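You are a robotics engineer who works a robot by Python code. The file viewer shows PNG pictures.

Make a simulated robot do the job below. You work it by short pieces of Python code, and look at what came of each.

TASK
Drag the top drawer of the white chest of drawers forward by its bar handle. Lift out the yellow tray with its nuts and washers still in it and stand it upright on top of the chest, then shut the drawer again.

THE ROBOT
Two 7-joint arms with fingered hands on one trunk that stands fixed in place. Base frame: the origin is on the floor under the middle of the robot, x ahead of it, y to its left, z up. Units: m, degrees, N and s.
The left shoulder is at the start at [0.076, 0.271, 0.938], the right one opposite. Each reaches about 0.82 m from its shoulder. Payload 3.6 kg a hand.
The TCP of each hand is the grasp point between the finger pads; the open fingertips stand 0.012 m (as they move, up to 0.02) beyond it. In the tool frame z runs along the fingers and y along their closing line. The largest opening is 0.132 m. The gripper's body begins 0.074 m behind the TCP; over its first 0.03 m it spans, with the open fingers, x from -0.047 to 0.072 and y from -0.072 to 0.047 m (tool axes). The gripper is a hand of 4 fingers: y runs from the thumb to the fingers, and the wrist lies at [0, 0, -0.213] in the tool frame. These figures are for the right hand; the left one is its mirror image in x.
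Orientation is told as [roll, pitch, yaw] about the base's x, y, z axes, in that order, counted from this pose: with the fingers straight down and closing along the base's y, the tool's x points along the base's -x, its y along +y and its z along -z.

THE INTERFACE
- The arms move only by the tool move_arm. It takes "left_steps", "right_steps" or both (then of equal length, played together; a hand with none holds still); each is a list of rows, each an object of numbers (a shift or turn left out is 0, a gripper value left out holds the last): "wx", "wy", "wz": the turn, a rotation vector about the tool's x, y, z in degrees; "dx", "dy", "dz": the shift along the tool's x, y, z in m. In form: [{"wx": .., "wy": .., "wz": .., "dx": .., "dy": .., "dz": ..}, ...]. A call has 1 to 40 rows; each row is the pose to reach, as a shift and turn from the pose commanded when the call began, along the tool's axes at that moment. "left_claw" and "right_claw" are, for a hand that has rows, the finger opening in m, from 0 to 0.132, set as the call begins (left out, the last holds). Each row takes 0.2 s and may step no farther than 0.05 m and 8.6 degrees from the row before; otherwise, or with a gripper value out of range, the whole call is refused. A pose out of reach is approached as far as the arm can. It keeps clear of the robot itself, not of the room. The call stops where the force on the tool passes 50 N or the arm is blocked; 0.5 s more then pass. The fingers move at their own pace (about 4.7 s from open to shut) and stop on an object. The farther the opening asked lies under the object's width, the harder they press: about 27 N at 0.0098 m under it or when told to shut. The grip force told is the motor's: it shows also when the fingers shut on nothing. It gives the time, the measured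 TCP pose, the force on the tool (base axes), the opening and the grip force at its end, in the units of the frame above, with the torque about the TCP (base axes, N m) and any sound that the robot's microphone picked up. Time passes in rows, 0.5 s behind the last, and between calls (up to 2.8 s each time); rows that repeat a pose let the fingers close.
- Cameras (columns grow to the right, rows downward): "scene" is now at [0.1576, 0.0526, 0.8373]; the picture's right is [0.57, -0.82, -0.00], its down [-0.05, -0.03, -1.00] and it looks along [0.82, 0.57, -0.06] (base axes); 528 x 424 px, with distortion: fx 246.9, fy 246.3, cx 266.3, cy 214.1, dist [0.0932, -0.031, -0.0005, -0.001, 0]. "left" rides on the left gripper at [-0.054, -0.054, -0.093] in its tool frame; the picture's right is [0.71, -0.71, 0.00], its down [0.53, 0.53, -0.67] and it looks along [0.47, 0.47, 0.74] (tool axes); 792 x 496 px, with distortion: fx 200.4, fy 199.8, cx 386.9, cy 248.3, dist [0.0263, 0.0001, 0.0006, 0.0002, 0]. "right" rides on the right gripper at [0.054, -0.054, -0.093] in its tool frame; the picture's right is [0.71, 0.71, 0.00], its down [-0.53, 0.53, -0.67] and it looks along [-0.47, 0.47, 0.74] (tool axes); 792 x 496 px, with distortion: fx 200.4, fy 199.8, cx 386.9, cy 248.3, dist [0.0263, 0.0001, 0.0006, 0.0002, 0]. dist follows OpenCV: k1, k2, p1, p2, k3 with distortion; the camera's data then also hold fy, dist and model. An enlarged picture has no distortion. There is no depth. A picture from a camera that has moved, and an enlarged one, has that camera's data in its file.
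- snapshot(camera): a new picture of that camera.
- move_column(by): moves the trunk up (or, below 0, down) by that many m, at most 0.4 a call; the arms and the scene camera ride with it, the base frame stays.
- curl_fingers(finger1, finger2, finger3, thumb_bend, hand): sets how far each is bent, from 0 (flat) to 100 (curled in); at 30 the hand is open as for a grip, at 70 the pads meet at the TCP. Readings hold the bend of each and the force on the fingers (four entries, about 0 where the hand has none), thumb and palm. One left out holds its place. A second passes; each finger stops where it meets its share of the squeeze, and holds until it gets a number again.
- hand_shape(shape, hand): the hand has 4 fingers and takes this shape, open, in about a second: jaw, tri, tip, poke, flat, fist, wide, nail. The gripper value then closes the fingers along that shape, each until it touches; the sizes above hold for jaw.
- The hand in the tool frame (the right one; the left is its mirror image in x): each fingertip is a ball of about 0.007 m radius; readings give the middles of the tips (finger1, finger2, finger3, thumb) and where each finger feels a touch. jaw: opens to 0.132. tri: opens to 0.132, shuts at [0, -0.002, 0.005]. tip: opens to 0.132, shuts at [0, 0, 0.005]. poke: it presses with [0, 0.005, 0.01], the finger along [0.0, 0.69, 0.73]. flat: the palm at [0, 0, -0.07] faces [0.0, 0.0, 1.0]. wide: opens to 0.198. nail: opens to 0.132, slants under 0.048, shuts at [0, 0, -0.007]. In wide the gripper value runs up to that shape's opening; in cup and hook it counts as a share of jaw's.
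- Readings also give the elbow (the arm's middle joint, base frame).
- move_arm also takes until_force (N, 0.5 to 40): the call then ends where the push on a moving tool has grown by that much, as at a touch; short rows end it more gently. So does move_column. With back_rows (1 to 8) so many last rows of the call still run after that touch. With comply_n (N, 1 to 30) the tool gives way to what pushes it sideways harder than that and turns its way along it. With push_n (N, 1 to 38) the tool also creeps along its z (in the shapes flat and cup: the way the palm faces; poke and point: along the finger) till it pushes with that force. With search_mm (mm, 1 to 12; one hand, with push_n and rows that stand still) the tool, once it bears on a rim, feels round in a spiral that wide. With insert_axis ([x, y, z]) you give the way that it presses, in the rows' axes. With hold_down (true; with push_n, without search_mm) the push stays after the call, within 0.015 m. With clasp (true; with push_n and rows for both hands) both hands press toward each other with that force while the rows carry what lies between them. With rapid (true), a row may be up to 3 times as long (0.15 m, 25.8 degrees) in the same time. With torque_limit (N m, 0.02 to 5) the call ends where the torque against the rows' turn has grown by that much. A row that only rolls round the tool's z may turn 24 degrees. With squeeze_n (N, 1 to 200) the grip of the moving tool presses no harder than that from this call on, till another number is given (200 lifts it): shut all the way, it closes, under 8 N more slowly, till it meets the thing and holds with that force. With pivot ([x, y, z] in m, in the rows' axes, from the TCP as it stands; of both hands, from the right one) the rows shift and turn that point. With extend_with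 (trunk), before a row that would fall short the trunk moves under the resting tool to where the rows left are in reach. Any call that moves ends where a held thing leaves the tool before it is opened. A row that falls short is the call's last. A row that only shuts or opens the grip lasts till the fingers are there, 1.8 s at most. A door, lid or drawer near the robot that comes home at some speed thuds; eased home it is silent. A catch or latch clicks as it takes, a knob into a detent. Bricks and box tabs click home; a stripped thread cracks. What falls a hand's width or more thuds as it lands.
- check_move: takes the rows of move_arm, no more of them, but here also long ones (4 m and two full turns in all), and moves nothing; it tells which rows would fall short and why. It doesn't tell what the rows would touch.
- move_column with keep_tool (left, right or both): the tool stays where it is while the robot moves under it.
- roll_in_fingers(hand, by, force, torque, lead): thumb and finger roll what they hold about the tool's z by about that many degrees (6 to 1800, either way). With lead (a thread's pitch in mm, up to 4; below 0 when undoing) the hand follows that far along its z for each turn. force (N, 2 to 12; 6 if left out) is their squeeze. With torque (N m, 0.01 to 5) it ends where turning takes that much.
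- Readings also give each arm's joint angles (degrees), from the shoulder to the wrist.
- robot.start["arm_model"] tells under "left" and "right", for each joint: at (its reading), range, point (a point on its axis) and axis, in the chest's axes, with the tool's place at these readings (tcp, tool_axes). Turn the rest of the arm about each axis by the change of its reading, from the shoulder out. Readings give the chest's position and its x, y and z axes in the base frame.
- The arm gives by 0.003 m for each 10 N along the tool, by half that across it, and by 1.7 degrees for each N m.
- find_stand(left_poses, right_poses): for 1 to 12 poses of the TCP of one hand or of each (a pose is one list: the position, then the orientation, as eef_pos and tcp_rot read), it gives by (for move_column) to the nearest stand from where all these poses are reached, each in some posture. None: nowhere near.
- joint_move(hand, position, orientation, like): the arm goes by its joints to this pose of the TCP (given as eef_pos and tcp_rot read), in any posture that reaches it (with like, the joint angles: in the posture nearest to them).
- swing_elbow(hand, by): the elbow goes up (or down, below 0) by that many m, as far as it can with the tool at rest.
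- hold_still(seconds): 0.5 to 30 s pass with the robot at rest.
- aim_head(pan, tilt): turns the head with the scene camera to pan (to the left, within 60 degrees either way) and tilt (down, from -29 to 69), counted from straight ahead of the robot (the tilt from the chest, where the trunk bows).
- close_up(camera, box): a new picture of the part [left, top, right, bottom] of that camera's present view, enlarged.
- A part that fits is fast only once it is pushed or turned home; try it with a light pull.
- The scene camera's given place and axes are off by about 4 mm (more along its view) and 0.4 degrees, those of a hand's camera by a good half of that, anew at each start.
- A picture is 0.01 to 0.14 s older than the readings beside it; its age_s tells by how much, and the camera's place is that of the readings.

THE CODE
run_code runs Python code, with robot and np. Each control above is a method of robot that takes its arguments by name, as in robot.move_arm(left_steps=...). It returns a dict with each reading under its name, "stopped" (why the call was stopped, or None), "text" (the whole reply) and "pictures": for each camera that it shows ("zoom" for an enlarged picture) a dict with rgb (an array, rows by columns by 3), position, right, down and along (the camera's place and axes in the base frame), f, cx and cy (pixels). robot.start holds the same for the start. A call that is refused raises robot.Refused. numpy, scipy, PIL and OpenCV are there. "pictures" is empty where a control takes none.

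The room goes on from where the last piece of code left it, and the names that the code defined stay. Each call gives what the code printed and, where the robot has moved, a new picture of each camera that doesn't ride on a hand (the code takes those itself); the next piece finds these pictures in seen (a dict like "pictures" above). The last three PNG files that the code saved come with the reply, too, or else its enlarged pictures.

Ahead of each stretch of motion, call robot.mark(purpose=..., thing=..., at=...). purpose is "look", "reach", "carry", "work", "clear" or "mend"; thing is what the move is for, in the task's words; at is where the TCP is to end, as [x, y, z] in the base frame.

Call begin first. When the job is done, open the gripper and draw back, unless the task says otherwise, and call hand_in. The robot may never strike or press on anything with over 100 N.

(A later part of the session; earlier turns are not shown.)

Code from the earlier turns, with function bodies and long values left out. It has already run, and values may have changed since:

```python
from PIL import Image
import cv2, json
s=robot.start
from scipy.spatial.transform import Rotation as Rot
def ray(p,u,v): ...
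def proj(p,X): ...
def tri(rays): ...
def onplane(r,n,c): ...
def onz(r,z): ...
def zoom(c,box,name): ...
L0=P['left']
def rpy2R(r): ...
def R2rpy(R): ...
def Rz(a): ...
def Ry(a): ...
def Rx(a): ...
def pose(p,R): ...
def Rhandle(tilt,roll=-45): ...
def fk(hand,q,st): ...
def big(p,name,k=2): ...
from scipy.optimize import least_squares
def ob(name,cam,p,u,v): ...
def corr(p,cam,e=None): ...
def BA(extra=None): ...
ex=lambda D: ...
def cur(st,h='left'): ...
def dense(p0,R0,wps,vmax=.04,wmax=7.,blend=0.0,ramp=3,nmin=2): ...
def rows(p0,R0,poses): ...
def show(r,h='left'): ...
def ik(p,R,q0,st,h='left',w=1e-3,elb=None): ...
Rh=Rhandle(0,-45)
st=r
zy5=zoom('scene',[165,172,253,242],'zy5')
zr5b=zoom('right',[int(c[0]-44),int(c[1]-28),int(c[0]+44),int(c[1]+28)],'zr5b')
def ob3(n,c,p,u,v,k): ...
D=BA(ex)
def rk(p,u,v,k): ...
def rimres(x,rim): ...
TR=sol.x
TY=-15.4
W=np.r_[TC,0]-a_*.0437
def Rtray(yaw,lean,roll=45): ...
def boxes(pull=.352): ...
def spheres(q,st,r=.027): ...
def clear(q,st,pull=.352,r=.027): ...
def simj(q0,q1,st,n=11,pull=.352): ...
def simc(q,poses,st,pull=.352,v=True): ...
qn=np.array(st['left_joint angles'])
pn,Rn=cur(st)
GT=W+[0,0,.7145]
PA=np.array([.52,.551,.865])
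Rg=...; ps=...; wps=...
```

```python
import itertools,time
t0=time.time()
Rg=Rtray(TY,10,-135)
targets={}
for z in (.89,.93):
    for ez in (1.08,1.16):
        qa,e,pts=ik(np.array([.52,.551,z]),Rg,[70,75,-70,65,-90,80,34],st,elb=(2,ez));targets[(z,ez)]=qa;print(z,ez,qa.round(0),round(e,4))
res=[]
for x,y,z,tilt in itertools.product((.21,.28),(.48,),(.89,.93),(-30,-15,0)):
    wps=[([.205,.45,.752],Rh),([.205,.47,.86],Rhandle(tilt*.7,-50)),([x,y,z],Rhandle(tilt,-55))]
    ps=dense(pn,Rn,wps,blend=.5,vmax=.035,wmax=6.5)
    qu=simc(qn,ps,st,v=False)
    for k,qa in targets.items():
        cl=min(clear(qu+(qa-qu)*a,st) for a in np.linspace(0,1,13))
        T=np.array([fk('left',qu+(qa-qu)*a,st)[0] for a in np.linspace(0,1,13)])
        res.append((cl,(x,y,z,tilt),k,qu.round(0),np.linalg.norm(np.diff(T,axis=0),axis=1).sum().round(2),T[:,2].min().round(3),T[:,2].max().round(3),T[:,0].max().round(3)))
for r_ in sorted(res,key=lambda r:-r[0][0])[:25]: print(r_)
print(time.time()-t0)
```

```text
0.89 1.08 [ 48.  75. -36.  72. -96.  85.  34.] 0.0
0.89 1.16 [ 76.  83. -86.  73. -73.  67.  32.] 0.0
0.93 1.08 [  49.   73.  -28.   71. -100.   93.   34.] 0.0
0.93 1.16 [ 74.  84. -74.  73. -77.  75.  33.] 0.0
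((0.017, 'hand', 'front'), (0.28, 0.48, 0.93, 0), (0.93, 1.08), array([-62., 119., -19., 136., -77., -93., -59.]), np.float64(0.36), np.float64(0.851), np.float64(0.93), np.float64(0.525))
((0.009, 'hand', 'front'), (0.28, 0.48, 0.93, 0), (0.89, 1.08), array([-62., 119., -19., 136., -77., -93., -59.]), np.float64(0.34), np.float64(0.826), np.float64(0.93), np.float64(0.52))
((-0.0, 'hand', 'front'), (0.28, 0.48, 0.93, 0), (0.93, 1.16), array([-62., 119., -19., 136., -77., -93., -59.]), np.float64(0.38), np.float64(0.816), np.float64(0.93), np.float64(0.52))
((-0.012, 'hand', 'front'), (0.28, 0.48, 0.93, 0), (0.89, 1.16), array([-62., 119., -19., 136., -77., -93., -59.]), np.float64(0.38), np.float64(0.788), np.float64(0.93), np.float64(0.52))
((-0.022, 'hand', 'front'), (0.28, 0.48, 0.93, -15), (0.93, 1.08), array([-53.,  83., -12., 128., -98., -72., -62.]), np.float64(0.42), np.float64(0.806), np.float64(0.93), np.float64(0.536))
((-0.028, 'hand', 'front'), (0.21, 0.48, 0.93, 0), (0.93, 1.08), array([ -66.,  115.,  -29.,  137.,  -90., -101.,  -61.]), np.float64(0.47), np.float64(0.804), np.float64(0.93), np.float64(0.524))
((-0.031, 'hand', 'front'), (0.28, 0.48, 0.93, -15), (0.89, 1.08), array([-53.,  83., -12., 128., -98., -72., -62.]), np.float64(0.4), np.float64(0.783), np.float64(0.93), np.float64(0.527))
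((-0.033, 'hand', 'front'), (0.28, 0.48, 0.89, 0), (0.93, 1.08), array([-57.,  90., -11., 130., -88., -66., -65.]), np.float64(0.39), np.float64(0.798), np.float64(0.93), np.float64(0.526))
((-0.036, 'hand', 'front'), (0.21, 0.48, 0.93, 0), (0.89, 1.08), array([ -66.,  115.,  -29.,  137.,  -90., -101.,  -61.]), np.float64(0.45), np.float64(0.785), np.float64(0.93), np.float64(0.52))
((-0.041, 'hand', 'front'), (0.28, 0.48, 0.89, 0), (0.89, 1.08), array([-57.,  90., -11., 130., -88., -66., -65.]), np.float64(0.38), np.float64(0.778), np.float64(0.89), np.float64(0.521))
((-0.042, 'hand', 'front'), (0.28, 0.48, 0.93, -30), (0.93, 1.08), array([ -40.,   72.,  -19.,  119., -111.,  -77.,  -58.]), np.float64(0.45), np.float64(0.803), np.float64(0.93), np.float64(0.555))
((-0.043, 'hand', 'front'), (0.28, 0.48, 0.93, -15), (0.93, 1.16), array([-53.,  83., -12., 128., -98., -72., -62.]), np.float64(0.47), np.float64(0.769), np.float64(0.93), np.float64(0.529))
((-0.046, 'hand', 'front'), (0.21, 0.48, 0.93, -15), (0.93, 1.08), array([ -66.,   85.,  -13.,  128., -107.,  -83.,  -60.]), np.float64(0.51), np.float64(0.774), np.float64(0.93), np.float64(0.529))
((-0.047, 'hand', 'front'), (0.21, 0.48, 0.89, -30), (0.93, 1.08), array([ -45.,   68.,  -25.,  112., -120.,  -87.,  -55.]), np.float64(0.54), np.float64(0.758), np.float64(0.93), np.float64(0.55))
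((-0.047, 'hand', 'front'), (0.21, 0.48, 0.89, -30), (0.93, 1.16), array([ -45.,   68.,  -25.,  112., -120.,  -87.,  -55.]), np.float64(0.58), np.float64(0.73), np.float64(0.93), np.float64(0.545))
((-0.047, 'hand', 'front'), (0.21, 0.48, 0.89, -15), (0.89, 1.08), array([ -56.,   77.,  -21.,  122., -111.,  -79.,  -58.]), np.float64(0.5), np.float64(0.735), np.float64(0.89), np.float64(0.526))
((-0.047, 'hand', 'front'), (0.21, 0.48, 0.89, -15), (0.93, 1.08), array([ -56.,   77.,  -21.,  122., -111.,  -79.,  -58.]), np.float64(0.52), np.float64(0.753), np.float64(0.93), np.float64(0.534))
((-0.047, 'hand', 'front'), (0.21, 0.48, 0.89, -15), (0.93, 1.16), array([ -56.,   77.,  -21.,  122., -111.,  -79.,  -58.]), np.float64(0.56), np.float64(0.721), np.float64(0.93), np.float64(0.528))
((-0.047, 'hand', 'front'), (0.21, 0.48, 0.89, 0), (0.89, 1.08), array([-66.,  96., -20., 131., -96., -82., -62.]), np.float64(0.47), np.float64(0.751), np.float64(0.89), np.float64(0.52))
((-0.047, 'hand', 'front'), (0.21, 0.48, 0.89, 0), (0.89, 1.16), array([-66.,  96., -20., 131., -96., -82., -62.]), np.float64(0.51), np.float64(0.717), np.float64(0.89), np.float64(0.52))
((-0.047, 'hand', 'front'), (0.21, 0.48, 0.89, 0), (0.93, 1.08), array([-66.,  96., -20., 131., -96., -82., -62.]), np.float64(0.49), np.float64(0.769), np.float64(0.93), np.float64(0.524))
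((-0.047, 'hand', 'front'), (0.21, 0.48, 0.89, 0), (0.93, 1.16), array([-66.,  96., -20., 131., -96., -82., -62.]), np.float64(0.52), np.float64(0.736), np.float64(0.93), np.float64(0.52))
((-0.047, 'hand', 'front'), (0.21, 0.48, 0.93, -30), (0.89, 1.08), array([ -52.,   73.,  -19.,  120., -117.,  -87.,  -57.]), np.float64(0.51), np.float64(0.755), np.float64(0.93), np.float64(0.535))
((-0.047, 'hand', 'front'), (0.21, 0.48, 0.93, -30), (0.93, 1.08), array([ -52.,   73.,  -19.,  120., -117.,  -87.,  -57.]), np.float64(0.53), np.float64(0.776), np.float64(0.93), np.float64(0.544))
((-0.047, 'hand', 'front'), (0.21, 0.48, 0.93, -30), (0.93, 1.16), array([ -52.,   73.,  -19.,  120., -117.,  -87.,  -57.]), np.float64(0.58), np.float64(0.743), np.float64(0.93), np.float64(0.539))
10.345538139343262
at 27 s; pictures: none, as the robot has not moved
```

```python
def simc2(q,poses,st,pull=.352):
    Q=[];E=[];C=[]
    for p,R in poses:
        q,e,pts=ik(p,R,q,st);Q.append(q);E.append(e);C.append(clear(q,st,pull))
    return np.array(Q),np.array(E),C
for tilt,yaw,yy in itertools.product((-25,-15,-5),(0,-20,20),(.48,)):
    wps=[([.205,.45,.752],Rh),([.205,yy,.89],Rz(yaw)@Rhandle(tilt,-55)),([.30,yy+.02,.955],Rz(yaw)@Rhandle(tilt,-65)),([.47,.53,.96],Rz(yaw*.5)@Rhandle(0,-80))]
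    ps=dense(pn,Rn,wps,blend=.6,vmax=.035,wmax=6.5)
    Q,E,C=simc2(qn,ps,st);qu=Q[-1]
    print(tilt,yaw,qu.round(0),'j2max',Q[:,1].max().round(0),'j1min',Q[:,0].min().round(0),E.max().round(3),min(C[3:]))
    for k,qa in targets.items():
        cl=min(clear(qu+(qa-qu)*a,st) for a in np.linspace(0,1,13))
        T=np.array([fk('left',qu+(qa-qu)*a,st)[0] for a in np.linspace(0,1,13)])
        print('    ',k,cl,np.linalg.norm(np.diff(T,axis=0),axis=1).sum().round(2),T[:,2].min().round(3),T[:,0].max().round(3))
    for roll in (-135,45):
        ps2=dense(*ps[-1],[([.52,.551,.89],Rtray(TY,10,roll))],vmax=.035,wmax=6.5)
        Q2,E2,C2=simc2(qu,ps2,st);print('   cart',roll,Q2[-1].round(0),E2.max().round(3),min(C2),np.abs(np.diff(Q2,axis=0)).max().round(0))
```

```text
-25 0 [-21.  94. -11. 115. -63. -39. -41.] j2max 94.0 j1min -49.0 0.0 (0.03, 'tip', 'bar')
     (0.89, 1.08) (0.046, 'tip', 'top') 0.17 0.866 0.542
     (0.89, 1.16) (0.047, 'tip', 'top') 0.22 0.837 0.538
     (0.93, 1.08) (0.059, 'tip', 'top') 0.17 0.898 0.549
     (0.93, 1.16) (0.045, 'tip', 'top') 0.2 0.869 0.544
   cart -135 [  50.   76.  -40.   72.   86.  -83. -146.] 0.0 (0.071, 'tip', 'top') 23.0
   cart 45 [  74.   54. -147.    2. -164.  -91.  -13.] 0.82 (0.038, 'tip', 'top') 47.0
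-25 -20 [-18.  99. -17. 109. -86. -39. -15.] j2max 101.0 j1min -44.0 0.0 (0.02, 'tip', 'bar')
     (0.89, 1.08) (0.048, 'tip', 'top') 0.17 0.864 0.54
     (0.89, 1.16) (0.051, 'tip', 'top') 0.2 0.835 0.534
     (0.93, 1.08) (0.058, 'tip', 'top') 0.16 0.893 0.548
     (0.93, 1.16) (0.048, 'tip', 'top') 0.19 0.866 0.541
   cart -135 [  52.   78.  -45.   72.   88.  -81. -146.] 0.0 (0.071, 'tip', 'top') 35.0
   cart 45 [  74.   54. -147.    2. -164.  -91.  -13.] 0.82 (0.038, 'tip', 'top') 38.0
-25 20 [-18.  84.  -7. 121. -42. -42. -69.] j2max 84.0 j1min -48.0 0.0 (0.023, 'tip', 'bar')
     (0.89, 1.08) (0.04, 'tip', 'top') 0.26 0.873 0.555
     (0.89, 1.16) (0.032, 'tip', 'top') 0.31 0.847 0.553
     (0.93, 1.08) (0.055, 'tip', 'top') 0.26 0.906 0.56
     (0.93, 1.16) (0.041, 'tip', 'top') 0.3 0.88 0.558
   cart -135 [  48.   75.  -36.   72.   84.  -85. -146.] 0.0 (0.071, 'tip', 'top') 15.0
   cart 45 [  74.   54. -147.    2. -164.  -91.  -13.] 0.82 (0.038, 'tip', 'top') 54.0
-15 0 [-21.  94. -11. 115. -63. -39. -41.] j2max 98.0 j1min -57.0 0.0 (0.031, 'tip', 'bar')
     (0.89, 1.08) (0.046, 'tip', 'top') 0.17 0.866 0.542
     (0.89, 1.16) (0.047, 'tip', 'top') 0.22 0.837 0.537
     (0.93, 1.08) (0.059, 'tip', 'top') 0.17 0.898 0.549
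     (0.93, 1.16) (0.045, 'tip', 'top') 0.2 0.869 0.544
   cart -135 [  50.   76.  -40.   72.   86.  -83. -146.] 0.0 (0.071, 'tip', 'top') 23.0
   cart 45 [  74.   54. -147.    2. -164.  -91.  -13.] 0.82 (0.038, 'tip', 'top') 47.0
-15 -20 [-20.  98. -15. 109. -86. -38. -15.] j2max 109.0 j1min -52.0 0.0 (0.028, 'tip', 'bar')
     (0.89, 1.08) (0.048, 'tip', 'top') 0.17 0.863 0.54
     (0.89, 1.16) (0.051, 'knuckle', 'top') 0.2 0.834 0.534
     (0.93, 1.08) (0.057, 'tip', 'top') 0.16 0.892 0.547
     (0.93, 1.16) (0.047, 'tip', 'top') 0.19 0.865 0.541
   cart -135 [  52.   77.  -44.   72.   88.  -81. -146.] 0.0 (0.071, 'tip', 'top') 35.0
   cart 45 [  74.   54. -147.    2. -164.  -91.  -13.] 0.82 (0.038, 'tip', 'top') 38.0
-15 20 [-18.  83.  -6. 121. -42. -42. -70.] j2max 83.0 j1min -53.0 0.0 (0.031, 'tip', 'bar')
     (0.89, 1.08) (0.04, 'tip', 'top') 0.26 0.872 0.555
     (0.89, 1.16) (0.032, 'tip', 'top') 0.32 0.847 0.553
     (0.93, 1.08) (0.055, 'tip', 'top') 0.26 0.906 0.56
     (0.93, 1.16) (0.041, 'tip', 'top') 0.3 0.88 0.559
   cart -135 [  48.   75.  -36.   72.   84.  -85. -146.] 0.0 (0.071, 'tip', 'top') 15.0
   cart 45 [  74.   54. -147.    2. -164.  -91.  -13.] 0.82 (0.038, 'tip', 'top') 54.0
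-5 0 [-61. 133.   4. 112. -54. -72. -16.] j2max 133.0 j1min -66.0 0.0 (0.031, 'tip', 'bar')
     (0.89, 1.08) (0.071, 'tip', 'top') 0.29 0.877 0.52
     (0.89, 1.16) (0.07, 'tip', 'top') 0.37 0.852 0.52
     (0.93, 1.08) (0.073, 'fore', 'front') 0.26 0.912 0.52
     (0.93, 1.16) (0.073, 'fore', 'front') 0.33 0.89 0.52
   cart -135 [-66. 147.  26.  67. -27.  47.  13.] 0.129 (0.077, 'tip', 'top') 11.0
   cart 45 [ -61.  147.    7.   73. -164.  -38.  -24.] 0.607 (0.074, 'fore', 'front') 9.0
-5 -20 [-63. 131.   4. 106. -69. -70.  -6.] j2max 131.0 j1min -63.0 0.0 (0.03, 'tip', 'bar')
     (0.89, 1.08) (0.071, 'tip', 'top') 0.35 0.872 0.52
     (0.89, 1.16) (0.071, 'tip', 'top') 0.43 0.849 0.52
     (0.93, 1.08) (0.072, 'fore', 'front') 0.32 0.906 0.52
     (0.93, 1.16) (0.072, 'fore', 'front') 0.39 0.884 0.52
   cart -135 [-66. 147.  26.  67. -27.  47.  13.] 0.129 (0.077, 'fore', 'front') 12.0
   cart 45 [ -61.  147.    7.   73. -164.  -38.  -24.] 0.607 (0.073, 'fore', 'front') 9.0
-5 20 [-18.  84.  -6. 121. -42. -42. -70.] j2max 85.0 j1min -60.0 0.0 (0.032, 'tip', 'bar')
     (0.89, 1.08) (0.04, 'tip', 'top') 0.26 0.872 0.555
     (0.89, 1.16) (0.032, 'tip', 'top') 0.31 0.847 0.553
     (0.93, 1.08) (0.055, 'tip', 'top') 0.26 0.906 0.56
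     (0.93, 1.16) (0.041, 'tip', 'top') 0.3 0.88 0.558
   cart -135 [  48.   75.  -36.   72.   84.  -85. -146.] 0.0 (0.071, 'tip', 'top') 15.0
   cart 45 [  74.   54. -147.    2. -164.  -91.  -13.] 0.82 (0.038, 'tip', 'top') 54.0
at 27 s; pictures: none, as the robot has not moved
```

```python
PA=np.array([.522,.551,.865])
wps=[([.2,.45,.752],Rh),([.205,.49,.885],Rz(8)@Rhandle(-18,-55)),([.30,.51,.945],Rz(8)@Rhandle(-18,-65)),([.46,.535,.945],Rz(6)@Rhandle(2,-82)),(PA,Rg)]
ps=dense(pn,Rn,wps,blend=.6,vmax=.035,wmax=6.5)
qe=simc(qn,ps,st)
print(len(ps),robot.check_move(left_steps=rows(pn,Rn,ps))['text'])
PL=np.array([.66,.253,.876]);Rp=Rtray(0,10,-135)
more=[(GT+[0,0,.08],Rg),(GT,Rg),(GT+[-.04,0,.05],Rg),(GT+[-.04,0,.2],Rg),(PL+[0,0,.04],Rp),(PL,Rp)]
print(robot.check_move(left_steps=rows(pn,Rn,ps+more))['text'])
simc(qe,more,st)
```

```text
[0.24  0.45  0.751] [ -38.   62.  -33.  109. -110.  -59.  -72.] 0.0 elb [-0.11  0.54  0.99] (0.003, 'tip', 'bar')
[0.22  0.451 0.754] [ -41.   63.  -33.  109. -112.  -62.  -71.] 0.0 elb [-0.12  0.54  1.  ] (0.005, 'tip', 'bar')
[0.203 0.456 0.77 ] [ -44.   64.  -33.  111. -113.  -67.  -69.] 0.0 elb [-0.13  0.54  1.01] (0.018, 'tip', 'bar')
[0.202 0.465 0.801] [ -47.   66.  -30.  113. -113.  -71.  -67.] 0.0 elb [-0.13  0.54  1.02] (0.029, 'tip', 'bar')
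[0.203 0.475 0.834] [ -49.   68.  -27.  116. -112.  -74.  -65.] 0.0 elb [-0.13  0.55  1.04] (0.055, 'knuckle', 'bar')
[0.206 0.484 0.865] [ -52.   69.  -23.  120. -110.  -78.  -64.] 0.0 elb [-0.13  0.55  1.05] (0.056, 'tip', 'front')
[0.22  0.492 0.891] [ -53.   72.  -20.  123. -107.  -79.  -62.] 0.0 elb [-0.12  0.56  1.06] (0.055, 'tip', 'front')
[0.246 0.499 0.911] [ -52.   75.  -16.  125. -102.  -77.  -61.] 0.0 elb [-0.11  0.57  1.07] (0.048, 'knuckle', 'front')
[0.274 0.505 0.928] [-51.  78. -12. 127. -96. -74. -59.] 0.0 elb [-0.09  0.57  1.08] (0.039, 'knuckle', 'front')
[0.304 0.51  0.941] [-49.  81.  -9. 127. -89. -71. -57.] 0.0 elb [-0.07  0.58  1.09] (0.047, 'knuckle', 'front')
[0.337 0.516 0.945] [-46.  84.  -7. 127. -81. -66. -55.] 0.0 elb [-0.05  0.59  1.09] (0.047, 'hand', 'front')
[0.371 0.521 0.945] [-41.  87.  -6. 126. -73. -60. -54.] 0.0 elb [-0.03  0.59  1.1 ] (0.048, 'hand', 'front')
[0.405 0.526 0.945] [-35.  89.  -6. 124. -65. -54. -52.] 0.0 elb [-0.02  0.59  1.1 ] (0.053, 'hand', 'front')
[0.437 0.531 0.945] [-28.  91.  -8. 121. -57. -47. -52.] 0.0 elb [0.   0.59 1.11] (0.062, 'hand', 'front')
[0.459 0.535 0.942] [-22.  93. -10. 120. -47. -42. -53.] 0.0 elb [0.02 0.6  1.11] (0.073, 'fore', 'front')
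[0.466 0.537 0.937] [-19.  97. -12. 120. -37. -40. -55.] 0.0 elb [0.03 0.59 1.13] (0.084, 'hand', 'front')
[0.471 0.538 0.931] [-15. 101. -15. 120. -25. -37. -59.] 0.0 elb [0.04 0.59 1.15] (0.094, 'hand', 'front')
[0.476 0.539 0.925] [ -9. 103. -18. 120. -12. -34. -65.] 0.0 elb [0.05 0.59 1.16] (0.104, 'hand', 'front')
[0.48  0.54  0.919] [ -1. 103. -23. 119.   4. -32. -76.] 0.0 elb [0.06 0.59 1.16] (0.114, 'hand', 'front')
[0.485 0.541 0.913] [  7. 103. -28. 117.  22. -31. -90.] 0.0 elb [0.07 0.59 1.16] (0.123, 'hand', 'front')
[0.49  0.543 0.907] [  14.  101.  -32.  114.   40.  -33. -104.] 0.0 elb [0.07 0.59 1.16] (0.118, 'tip', 'top')
[0.494 0.544 0.901] [  20.   98.  -34.  110.   54.  -38. -117.] 0.0 elb [0.08 0.59 1.15] (0.109, 'tip', 'top')
[0.499 0.545 0.895] [  25.   95.  -35.  106.   65.  -45. -126.] 0.0 elb [0.1  0.59 1.13] (0.1, 'tip', 'top')
[0.503 0.546 0.889] [  30.   91.  -36.  101.   73.  -52. -132.] 0.0 elb [0.11 0.59 1.12] (0.091, 'tip', 'top')
[0.508 0.547 0.883] [  35.   87.  -37.   94.   78.  -60. -137.] 0.0 elb [0.13 0.58 1.11] (0.083, 'tip', 'top')
[0.513 0.549 0.877] [  39.   83.  -38.   88.   81.  -67. -140.] 0.0 elb [0.15 0.58 1.09] (0.075, 'tip', 'top')
[0.517 0.55  0.871] [  44.   79.  -39.   80.   84.  -74. -143.] 0.0 elb [0.17 0.57 1.08] (0.069, 'tip', 'top')
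[0.52  0.551 0.867] [  47.   76.  -40.   74.   85.  -78. -145.] 0.0 elb [0.19 0.56 1.08] (0.064, 'knuckle', 'top')
[0.522 0.551 0.865] [  49.   75.  -41.   71.   85.  -80. -146.] 0.0 elb [0.2  0.55 1.08] (0.06, 'knuckle', 'top')
29 every row is in reach
left fingertips at the last pose, as now bent (base frame): [[0.517, 0.555, 0.859], [0.514, 0.549, 0.857], [0.521, 0.548, 0.86], [0.524, 0.555, 0.861]]
every row is in reach
left fingertips at the last pose, as now bent (base frame): [[0.655, 0.257, 0.869], [0.654, 0.25, 0.867], [0.661, 0.251, 0.87], [0.662, 0.258, 0.871]]
[0.548 0.544 0.794] [  49.   65.  -44.   59.   81.  -74. -151.] 0.0 elb [0.23 0.53 1.04] (0.022, 'knuckle', 'top')
[0.548 0.544 0.714] [  47.   57.  -46.   48.   79.  -66. -156.] 0.0 elb [0.24 0.5  1.  ] (0.001, 'tip', 'floor')
[0.508 0.544 0.765] [  40.   70.  -44.   70.   82.  -69. -146.] 0.0 elb [0.19 0.55 1.03] (0.051, 'tip', 'floor')
[0.508 0.544 0.915] [  49.   79.  -37.   77.   87.  -86. -143.] 0.0 elb [0.18 0.56 1.1 ] (0.093, 'tip', 'top')
[0.66  0.253 0.916] [  81.   35.  -54.   48.   70.  -89. -109.] 0.0 elb [0.35 0.35 1.1 ] (0.042, 'tip', 'top')
[0.66  0.253 0.876] [  77.   33.  -55.   47.   69.  -85. -109.] 0.0 elb [0.35 0.35 1.07] (0.002, 'tip', 'top')
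at 27 s; pictures: scene
```

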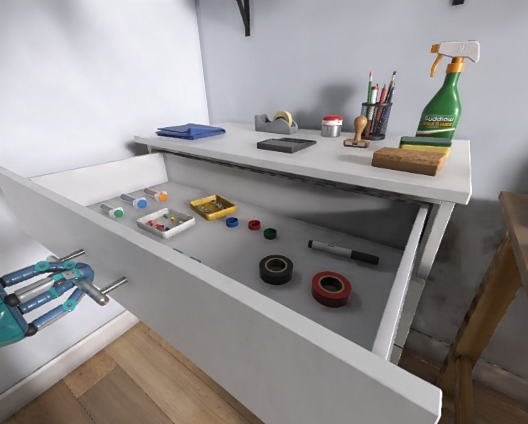

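```python
PA=np.array([.534,.548,.79])
wps[-1]=(np.array([.515,.547,.83]),Rg);wps.append((PA,Rg))
pc=np.array([.2502,.4501,.7495])
ps=dense(pc,Rh,wps,blend=.6,vmax=.035,wmax=6.5)
Q,E,C=simc2(qn,ps,st);print(len(ps),E.max(),C[2:],Q[-1])
c=robot.check_move(left_steps=rows(pc,Rh,ps));print(c['text'])
if 'every row is in reach' in c['text'] and min(C[3:])[0]>.025:
    robot.mark(purpose="clear",thing="bar handle of the top drawer",at=[.2,.45,.752])
    r=robot.move_arm(left_steps=[{'dx':0.0}],left_claw=0.042);st=r;show(r)
    if r['left_gripper_width']>.036 and np.linalg.norm(r['left_ft_force'])<3:
        robot.mark(purpose="reach",thing="yellow tray",at=[float(x) for x in GT])
        r=robot.move_arm(left_steps=rows(pc,Rh,ps));st=r;show(r)
L6=robot.snapshot(camera='left')['pictures']['left'];big(L6,'L6')
S6=robot.snapshot(camera='scene')['pictures']['scene'];big(S6,'S6',3)
```

```text
30 9.151396431753772e-07 [(0.018, 'tip', 'bar'), (0.031, 'tip', 'bar'), (0.056, 'knuckle', 'bar'), (0.057, 'tip', 'front'), (0.054, 'tip', 'front'), (0.046, 'knuckle', 'front'), (0.04, 'knuckle', 'front'), (0.047, 'knuckle', 'front'), (0.047, 'hand', 'front'), (0.049, 'hand', 'front'), (0.054, 'hand', 'front'), (0.064, 'hand', 'front'), (0.074, 'hand', 'front'), (0.081, 'hand', 'front'), (0.089, 'hand', 'front'), (0.096, 'hand', 'front'), (0.104, 'hand', 'front'), (0.111, 'hand', 'front'), (0.111, 'tip', 'top'), (0.102, 'tip', 'top'), (0.094, 'tip', 'top'), (0.087, 'tip', 'top'), (0.081, 'tip', 'top'), (0.072, 'knuckle', 'top'), (0.061, 'knuckle', 'top'), (0.049, 'knuckle', 'top'), (0.04, 'knuckle', 'top'), (0.037, 'knuckle', 'top')] [  46.9332   67.7045  -45.6022   62.9113   82.9704  -72.4684 -149.3626]
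every row is in reach
left fingertips at the last pose, as now bent (base frame): [[0.531, 0.551, 0.786], [0.528, 0.545, 0.784], [0.535, 0.544, 0.787], [0.538, 0.551, 0.788]]
time: 29.0
left_eef_pos: [0.2522, 0.4492, 0.751]
left_tcp_rot: [-90.2, -44.9, 89.9]
left_ft_force: [-0.5, 0.3, 0.3]
left_mean force: [0.5, -0.23, 0.18]
left_moment: [0.01, -0.02, 0.01]
left_gripper_width: 0.0444
left_gripper_force: 0.1
left_shape: jaw
left_bend: [57.0, 57.0, 57.0, 57.0]
left_finger forces: [0.0, 0.1, 0.1, 0.0, 0.0, 0.0]
left_fingertips: [[-0.0288, -0.0004, 0.0045], [0.0005, 0.0283, 0.0054], [0.0279, -0.0004, 0.0041], [-0.0002, -0.029, 0.005]]
left_joint angles: [-36.8, 62.3, -32.2, 109.4, -109.3, -57.9, -72.6]
left_elbow: [-0.1048, 0.5402, 0.9859]
left joints allow a turn about the tool's z of: [130.0, -250.0]
trunk travel left (down, up): [-0.382, 0.294]
chest position: [0.0107, 0.0003, 1.1038]
chest axes: [[0.9989, 0.0, -0.0466], [0.0, 1.0, -0.0001], [0.0466, 0.0001, 0.9989]]
head pan, tilt: [35.0, 26.9]
time: 35.5
left_eef_pos: [0.5341, 0.5454, 0.7904]
left_tcp_rot: [-7.1, 7.1, 119.1]
left_ft_force: [0.7, 0.3, 0.4]
left_moment: [0.0, 0.01, 0.0]
left_gripper_width: 0.0429
left_gripper_force: 0.1
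left_shape: jaw
left_bend: [57.0, 57.0, 58.0, 57.0]
left_finger forces: [0.0, 0.1, 0.1, 0.1, 0.0, 0.1]
left_fingertips: [[-0.0279, 0.0, 0.0044], [0.0005, 0.0283, 0.0054], [0.0279, -0.0004, 0.0041], [-0.0002, -0.0286, 0.0052]]
left_joint angles: [47.6, 68.3, -47.4, 63.3, 84.2, -71.7, -149.2]
left_elbow: [0.2126, 0.5414, 1.0491]
left joints allow a turn about the tool's z of: [20.0, -320.0]
trunk travel left (down, up): [-0.382, 0.294]
chest position: [0.0105, 0.0005, 1.1053]
chest axes: [[0.9989, 0.0, -0.0467], [0.0, 1.0, -0.0001], [0.0467, 0.0001, 0.9989]]
head pan, tilt: [35.0, 26.9]
at 36 s; pictures: scene, L6.png, S6.png
```

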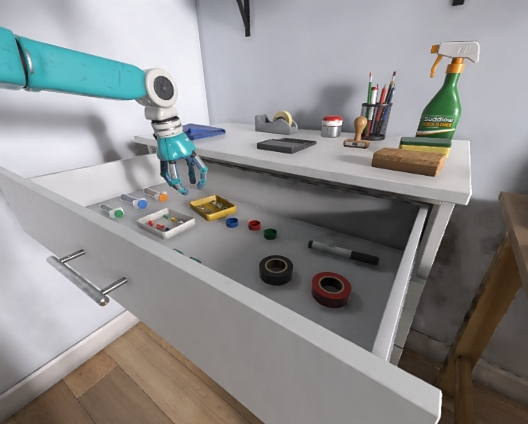

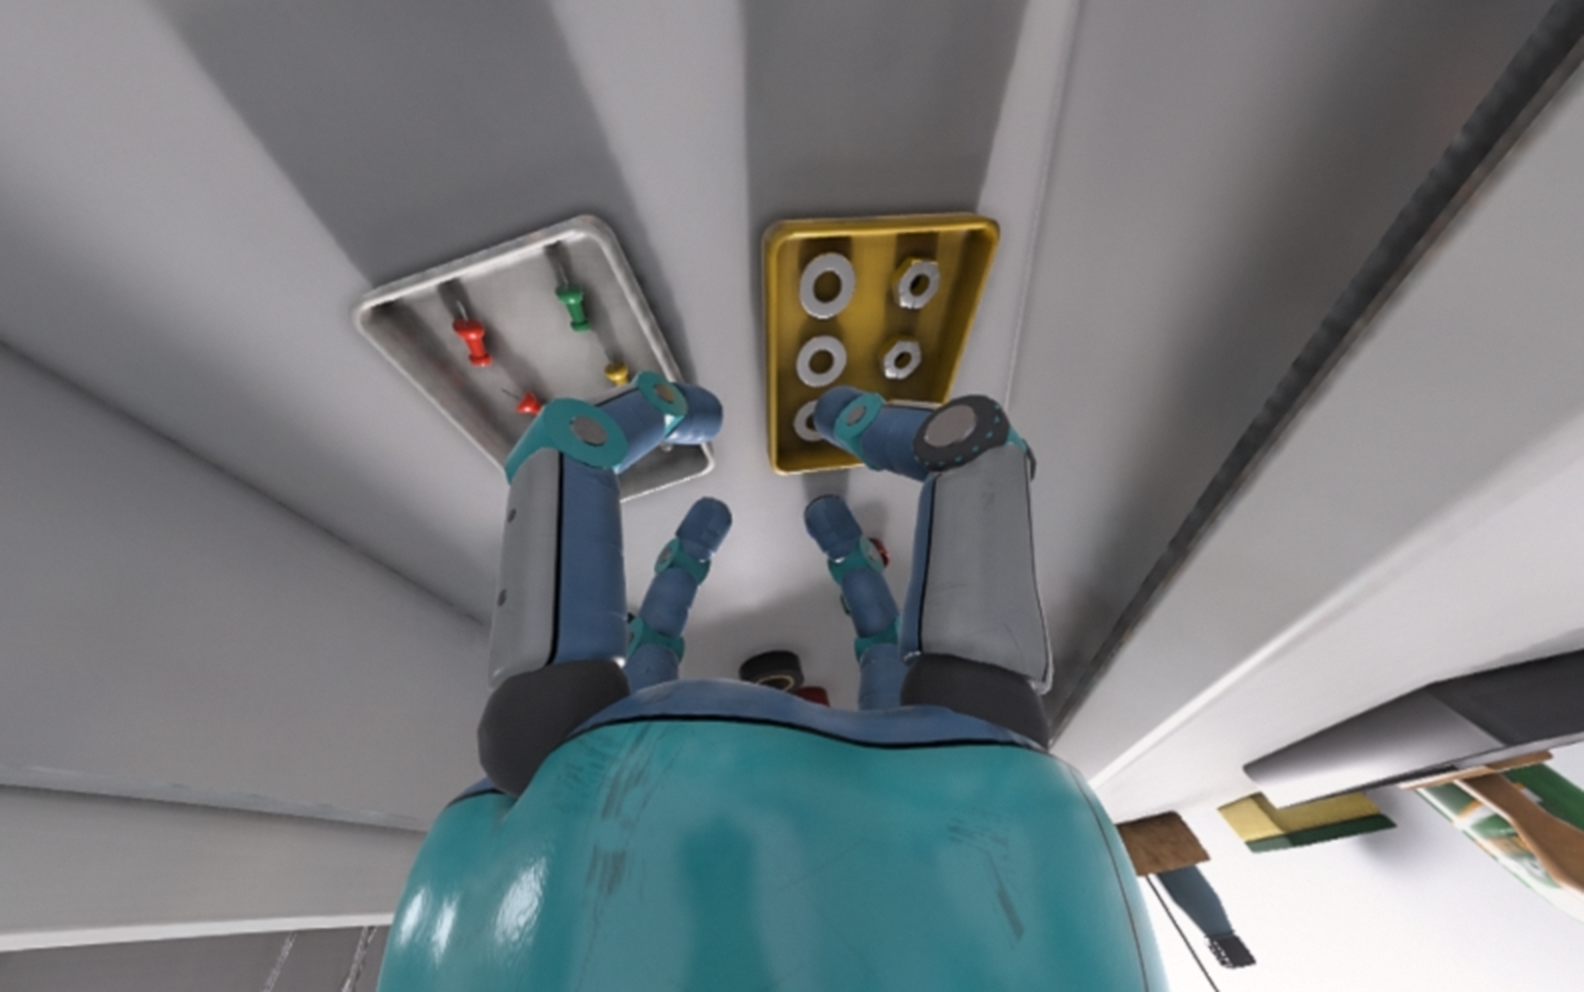

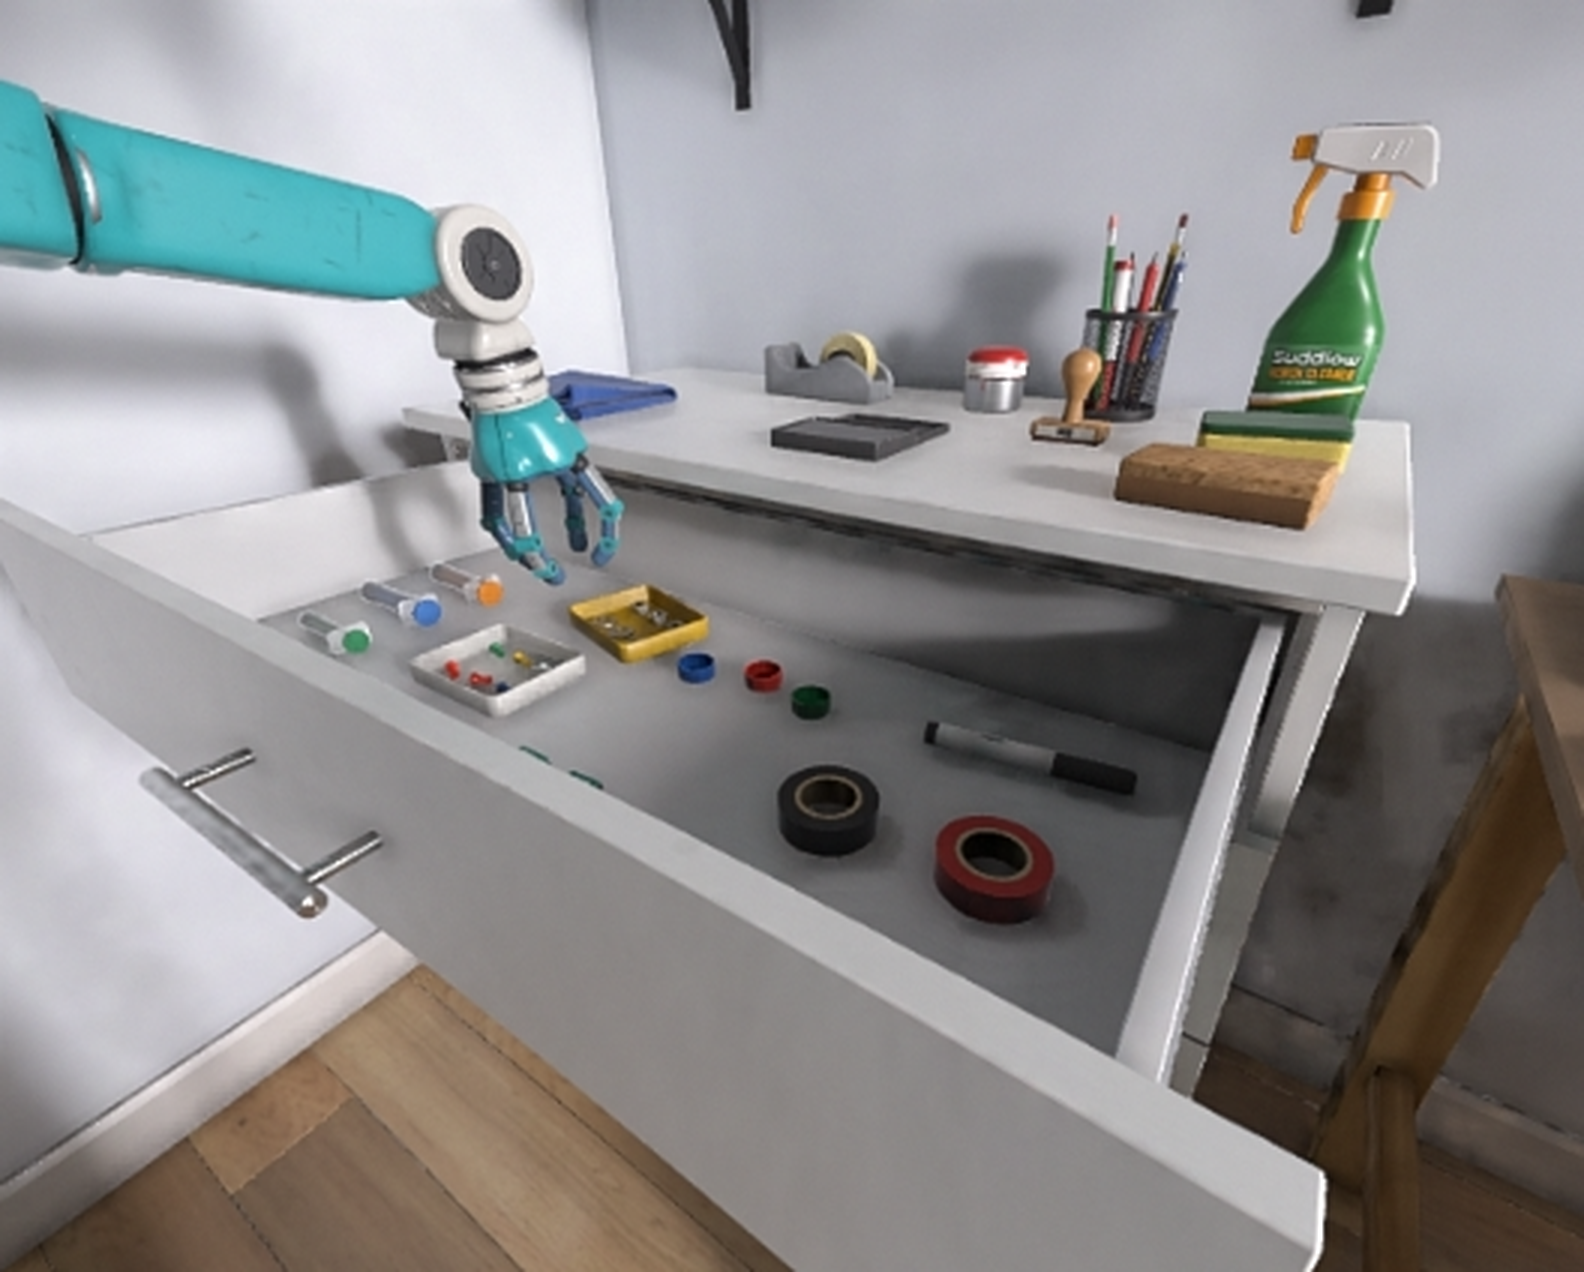

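```python
zl6=zoom('left',[320,95,560,245],'zl6')
def traypts(TR,dz=0):
    cx,cy,z,yaw,A,B=TR
    return np.array([np.array([cx,cy,z+dz])+Rz(yaw)@[sa*A/2,sb*B/2,0] for sa,sb in ((-1,-1),(1,-1),(1,1),(-1,1))])
def overlay(p,cam,polys,pts,name,k=2):
    im=cv2.resize(p['rgb'],None,fx=k,fy=k,interpolation=cv2.INTER_CUBIC).copy();c=corr(p,cam)
    for P_ in polys: cv2.polylines(im,[np.round((proj(c,P_)+.5)*k-.5).astype(np.int32)],True,(255,0,0),1)
    for X in pts:
        u=np.round((proj(c,X)[0]+.5)*k-.5).astype(int);cv2.drawMarker(im,(int(u[0]),int(u[1])),(0,255,0),cv2.MARKER_CROSS,12,1)
    Image.fromarray(im).save(name+'.png')
pn,Rn=cur(st)
overlay(zl6,'left',[traypts(TR)],[D[k] for k in ('nut1','nut2','wash1','wash2')]+[pn+Rn@np.array(t) for t in st['left_fingertips']],'zl6')
```

```text
zl6 (498, 792, 3) {'position': array([0.5389, 0.6243, 0.8802]), 'right': array([ 0.9491, -0.2638,  0.1724]), 'down': array([-0.3101, -0.6853,  0.659 ]), 'along': array([-0.0557, -0.6788, -0.7321]), 'f': 670.9, 'cx': 223.4, 'cy': 508.1, 'age_s': 0.023}
at 36 s; pictures: zl6.png
```

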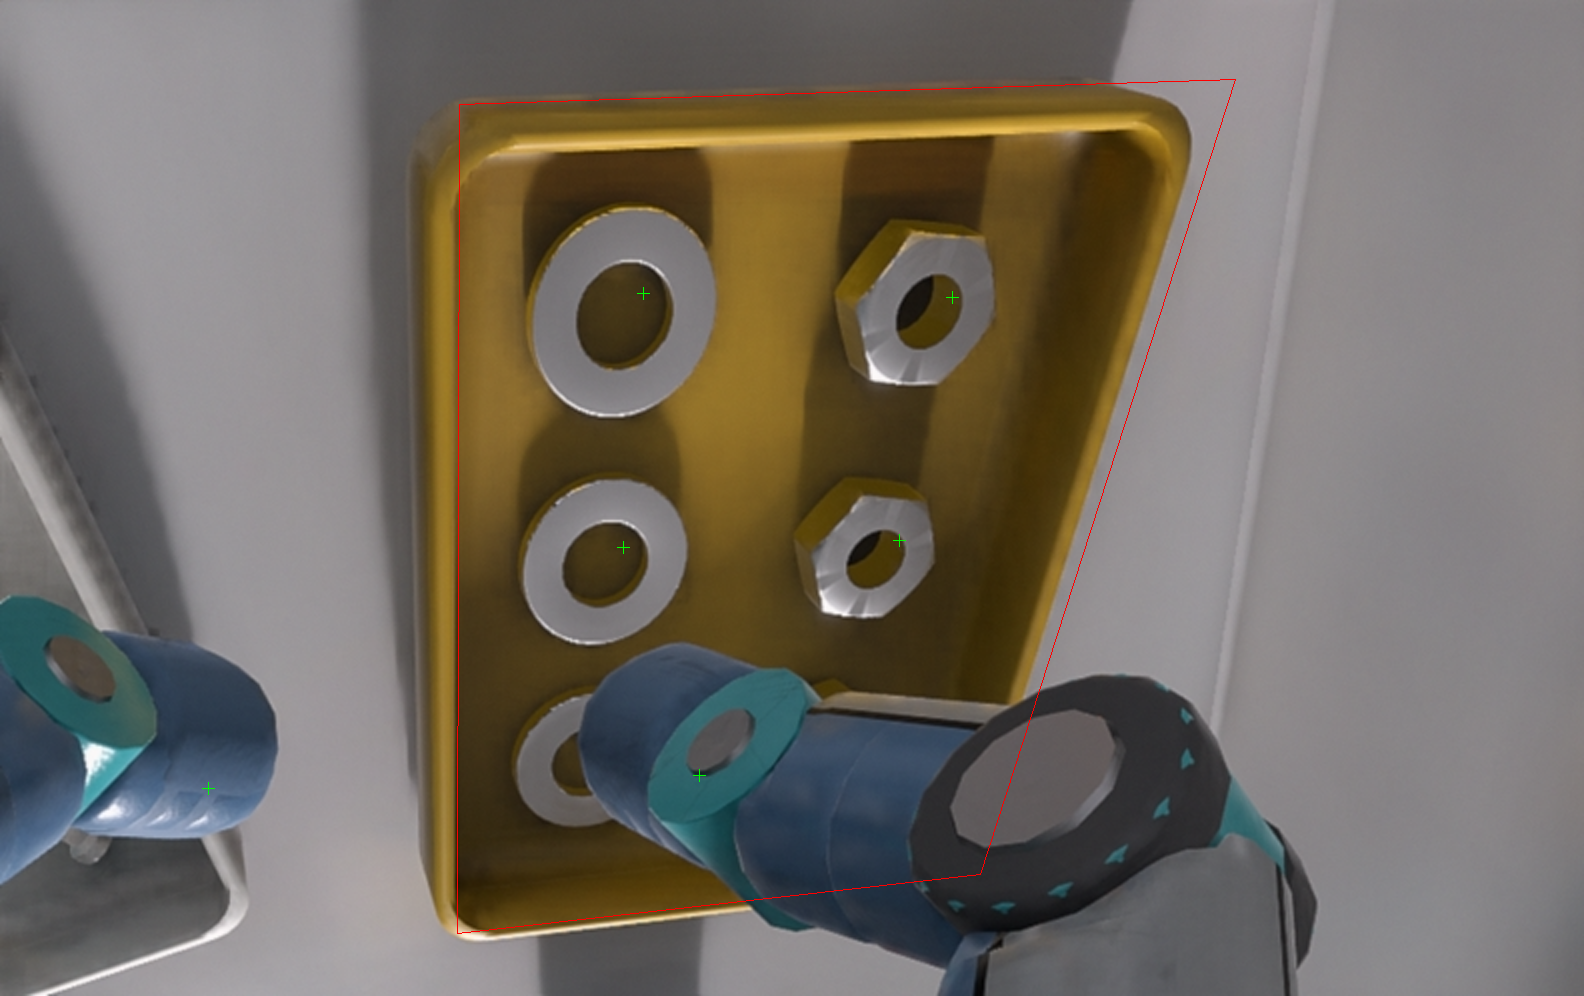

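```python
sn=robot.snapshot(camera='left');print(sn['text'][:600])
def camintool(p,st_):
    pp,RR=cur(st_);M=np.stack([p['right'],p['down'],p['along']],1);return RR.T@(np.array(p['position'])-pp),RR.T@M
cT,cM=camintool(L0,s);print(cT)
def toolfromcam(p):
    M=np.stack([p['right'],p['down'],p['along']],1);R=Rot.from_matrix(M@cM.T).as_matrix();return np.array(p['position'])-R@cT,R
pp,RR=toolfromcam(zl6);print(pp,R2rpy(RR),PA,R2rpy(Rg))
for n,uv in (('wash1',(624,314)),('wash2',(605,563)),('nut1',(929,311)),('nut2',(876,559))): ob3(n,'left',zl6,*uv,2)
D=BA(ex)
for k,v in D.items(): print(k,v)
cs=corr(zy5,'scene');cr=corr(zr5b,'right');cl=corr(zl6,'left')
rim=[(0,rk(cs,470,584,3)),(0,rk(cs,700,752,3)),(1,rk(cs,960,433,3)),(1,rk(cs,1220,582,3)),(2,rk(cs,830,760,3)),(2,rk(cs,1200,634,3)),(3,rk(cs,500,522,3)),(3,rk(cs,850,423,3)),
     (0,rk(cr,920,355,2)),(0,rk(cr,1010,560,2)),(1,rk(cr,565,492,2)),(1,rk(cr,680,694,2)),(2,rk(cr,600,421,2)),(2,rk(cr,850,319,2)),(3,rk(cr,750,712,2)),(3,rk(cr,990,620,2))]
rl=[(0,rk(cl,440,240,2)),(0,rk(cl,446,880,2)),(1,rk(cl,1168,220,2)),(1,rk(cl,1024,680,2)),(2,rk(cl,500,932,2)),(2,rk(cl,720,909,2)),(3,rk(cl,540,140,2)),(3,rk(cl,1100,121,2))]
sol=least_squares(rimres,TR,args=(rim+rl*3,));print(sol.x,sol.fun.round(4)[:24]);TR=sol.x
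print('wall thickness',np.linalg.norm(onz(rk(cl,427,400,2),TR[2])-onz(rk(cl,455,400,2),TR[2])))
cx,cy,z,yaw,A,B=TR;b=Rz(yaw)[:,1]
print('bottom',onplane(rk(cs,1000,817,3),b,b@np.array([cx,cy,0])-B/2-.0015))
overlay(zl6,'left',[traypts(TR)],[D[k] for k in ('nut1','nut2','wash1','wash2')]+[pp+RR@np.array(t) for t in st['left_fingertips']],'zl6')
```

```text
taken
[-0.0543 -0.0543 -0.0917]
[0.5336 0.5462 0.7898] [ -7.0751   6.9425 119.0613] [0.534 0.548 0.79 ] [ -7.1071   7.053  119.1615]
cost 11.054926792914383 172
{'scene': (array([0.0036, 0.0024, 0.0021]), array([0.01, 0.41, 0.52])), 'left': (array([ 0.001 , -0.0021,  0.0005]), array([0.11, 0.2 , 0.26])), 'right': (array([ 0.    ,  0.0001, -0.0002]), array([-0.13,  0.08,  0.  ]))}
[1.  0.3 0.6 0.6 0.8 0.5 0.5 0.4 0.8 1.1 0.2 0.4 0.3 1.1 0.4 0.3 0.1 0.3
 0.4 0.4 0.3 0.6 0.3 0.8 0.6 0.6 0.5 0.5 0.3 0.3 0.5 0.4 0.5 0.4 0.2 0.2
 0.1 0.3 0.2 0.2 0.1 0.2 0.1 0.2 0.2 0.3 0.  0.1 0.1 0.2]
FL [0.6215 0.8965 0.8575]
FR [0.6167 0.0024 0.8578]
capb [0.5562 0.4301 0.7105]
corkFR [0.6747 0.0511 0.8754]
fl [0.6303 0.5122 0.7498]
fr [0.6299 0.3845 0.7498]
hl [0.5926 0.5326 0.7498]
hr [0.5922 0.3655 0.7498]
nut1 [0.6162 0.5563 0.7096]
nut2 [0.608  0.5256 0.7093]
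nut3 [0.6004 0.4952 0.7091]
padFR [0.6954 0.3432 0.8747]
wash1 [0.5799 0.5664 0.7039]
wash2 [0.5716 0.5358 0.7039]
[  0.5888   0.5308   0.7172 -15.4278   0.0866   0.1061] [-0.0007 -0.0012  0.0004  0.0002 -0.0009 -0.      0.0013  0.001   0.0006
  0.001   0.0009  0.     -0.0007 -0.0005  0.0005  0.0001 -0.0001  0.0002
 -0.0002 -0.0003  0.0006  0.0001 -0.0004 -0.0006]
wall thickness 0.003307531408892156
bottom [0.5683 0.4798 0.6996]
at 36 s; pictures: zl6.png
```

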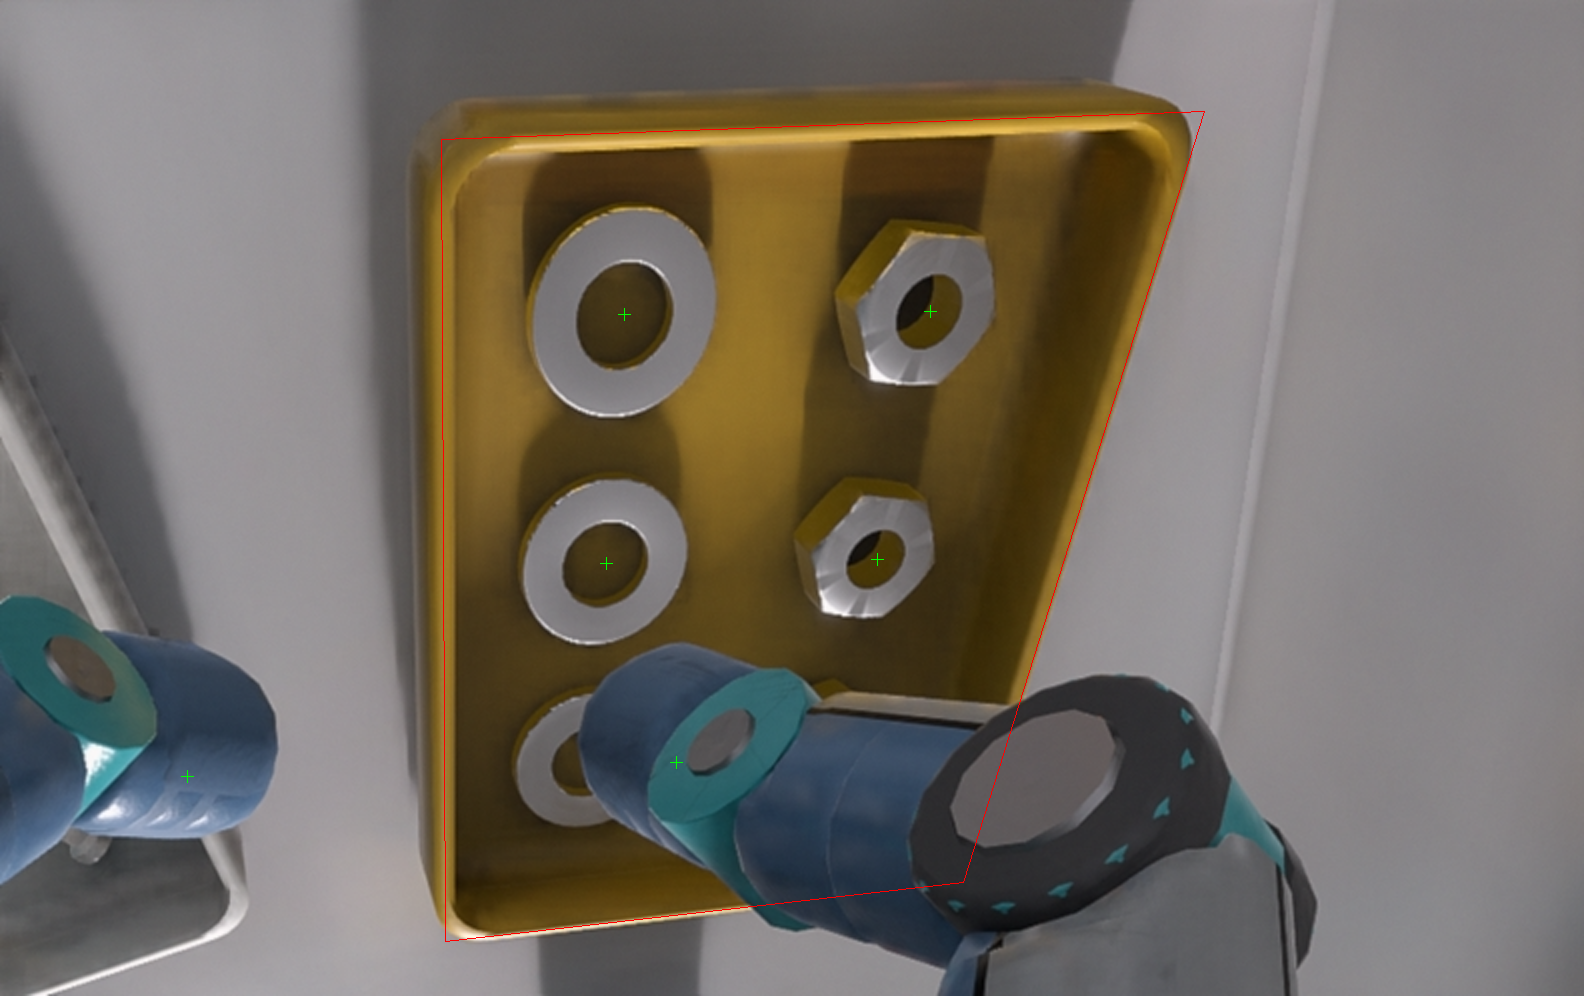

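```python
p0=np.array([.5338,.5460,.7898]);GT=np.array([.5462,.5425,.7145])
robot.mark(purpose="reach",thing="yellow tray",at=[float(x) for x in GT])
ps=dense(p0,Rg,[(GT+[-.001,0,.025],Rg),(GT,Rg)],vmax=.005,ramp=2,blend=1.)
r=robot.move_arm(left_steps=rows(p0,Rg,ps),left_claw=.03,until_force=4);st=r;show(r)
zl7=zoom('left',[267,120,587,320],'zl7');big(zl7,'zl7')
zs7=zoom('scene',[165,165,253,235],'zs7');big(zs7,'zs7',2)
print(toolfromcam(zl7)[0])
```

```text
time: 39.2
left_eef_pos: [0.5449, 0.5446, 0.7149]
left_tcp_rot: [-7.2, 7.1, 119.1]
left_ft_force: [-0.9, 0.5, 0.4]
left_moment: [0.02, 0.03, 0.0]
left_gripper_width: 0.0298
left_gripper_force: 0.1
left_shape: jaw
left_bend: [61.0, 61.0, 61.0, 61.0]
left_finger forces: [0.3, 0.3, 0.0, 0.1, 0.0, 0.0]
left_fingertips: [[-0.022, 0.0007, 0.0061], [-0.0003, 0.022, 0.005], [0.0213, 0.0, 0.0059], [-0.0001, -0.023, 0.0047]]
left_touch: [-, [-0.0042, 0.0211, 0.0134], -, -]
left_joint angles: [46.8, 58.2, -48.6, 49.3, 81.6, -65.4, -155.7]
left_elbow: [0.2351, 0.506, 1.009]
left joints allow a turn about the tool's z of: [10.0, -330.0]
trunk travel left (down, up): [-0.382, 0.294]
chest position: [0.0103, 0.0004, 1.1053]
chest axes: [[0.9989, 0.0, -0.0465], [0.0, 1.0, 0.0], [0.0465, 0.0, 0.9989]]
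head pan, tilt: [35.0, 26.9]
zl7 (498, 792, 3) {'position': array([0.5502, 0.6213, 0.8051]), 'right': array([ 0.9488, -0.2639,  0.1734]), 'down': array([-0.3109, -0.685 ,  0.6589]), 'along': array([-0.0551, -0.6792, -0.7319]), 'f': 501.9, 'cx': 300.5, 'cy': 318.9, 'age_s': 0.024}
zs7 (425, 528, 3) {'position': array([0.1533, 0.0532, 1.0078]), 'right': array([ 0.5731, -0.8195, -0.0004]), 'down': array([-0.372 , -0.2596, -0.8912]), 'along': array([ 0.7302,  0.5109, -0.4536]), 'f': 1499.8, 'cx': 607.0, 'cy': 297.8, 'age_s': 0.025}
[0.545  0.5431 0.7147]
at 39 s; pictures: scene, zl7.png, zs7.png
```

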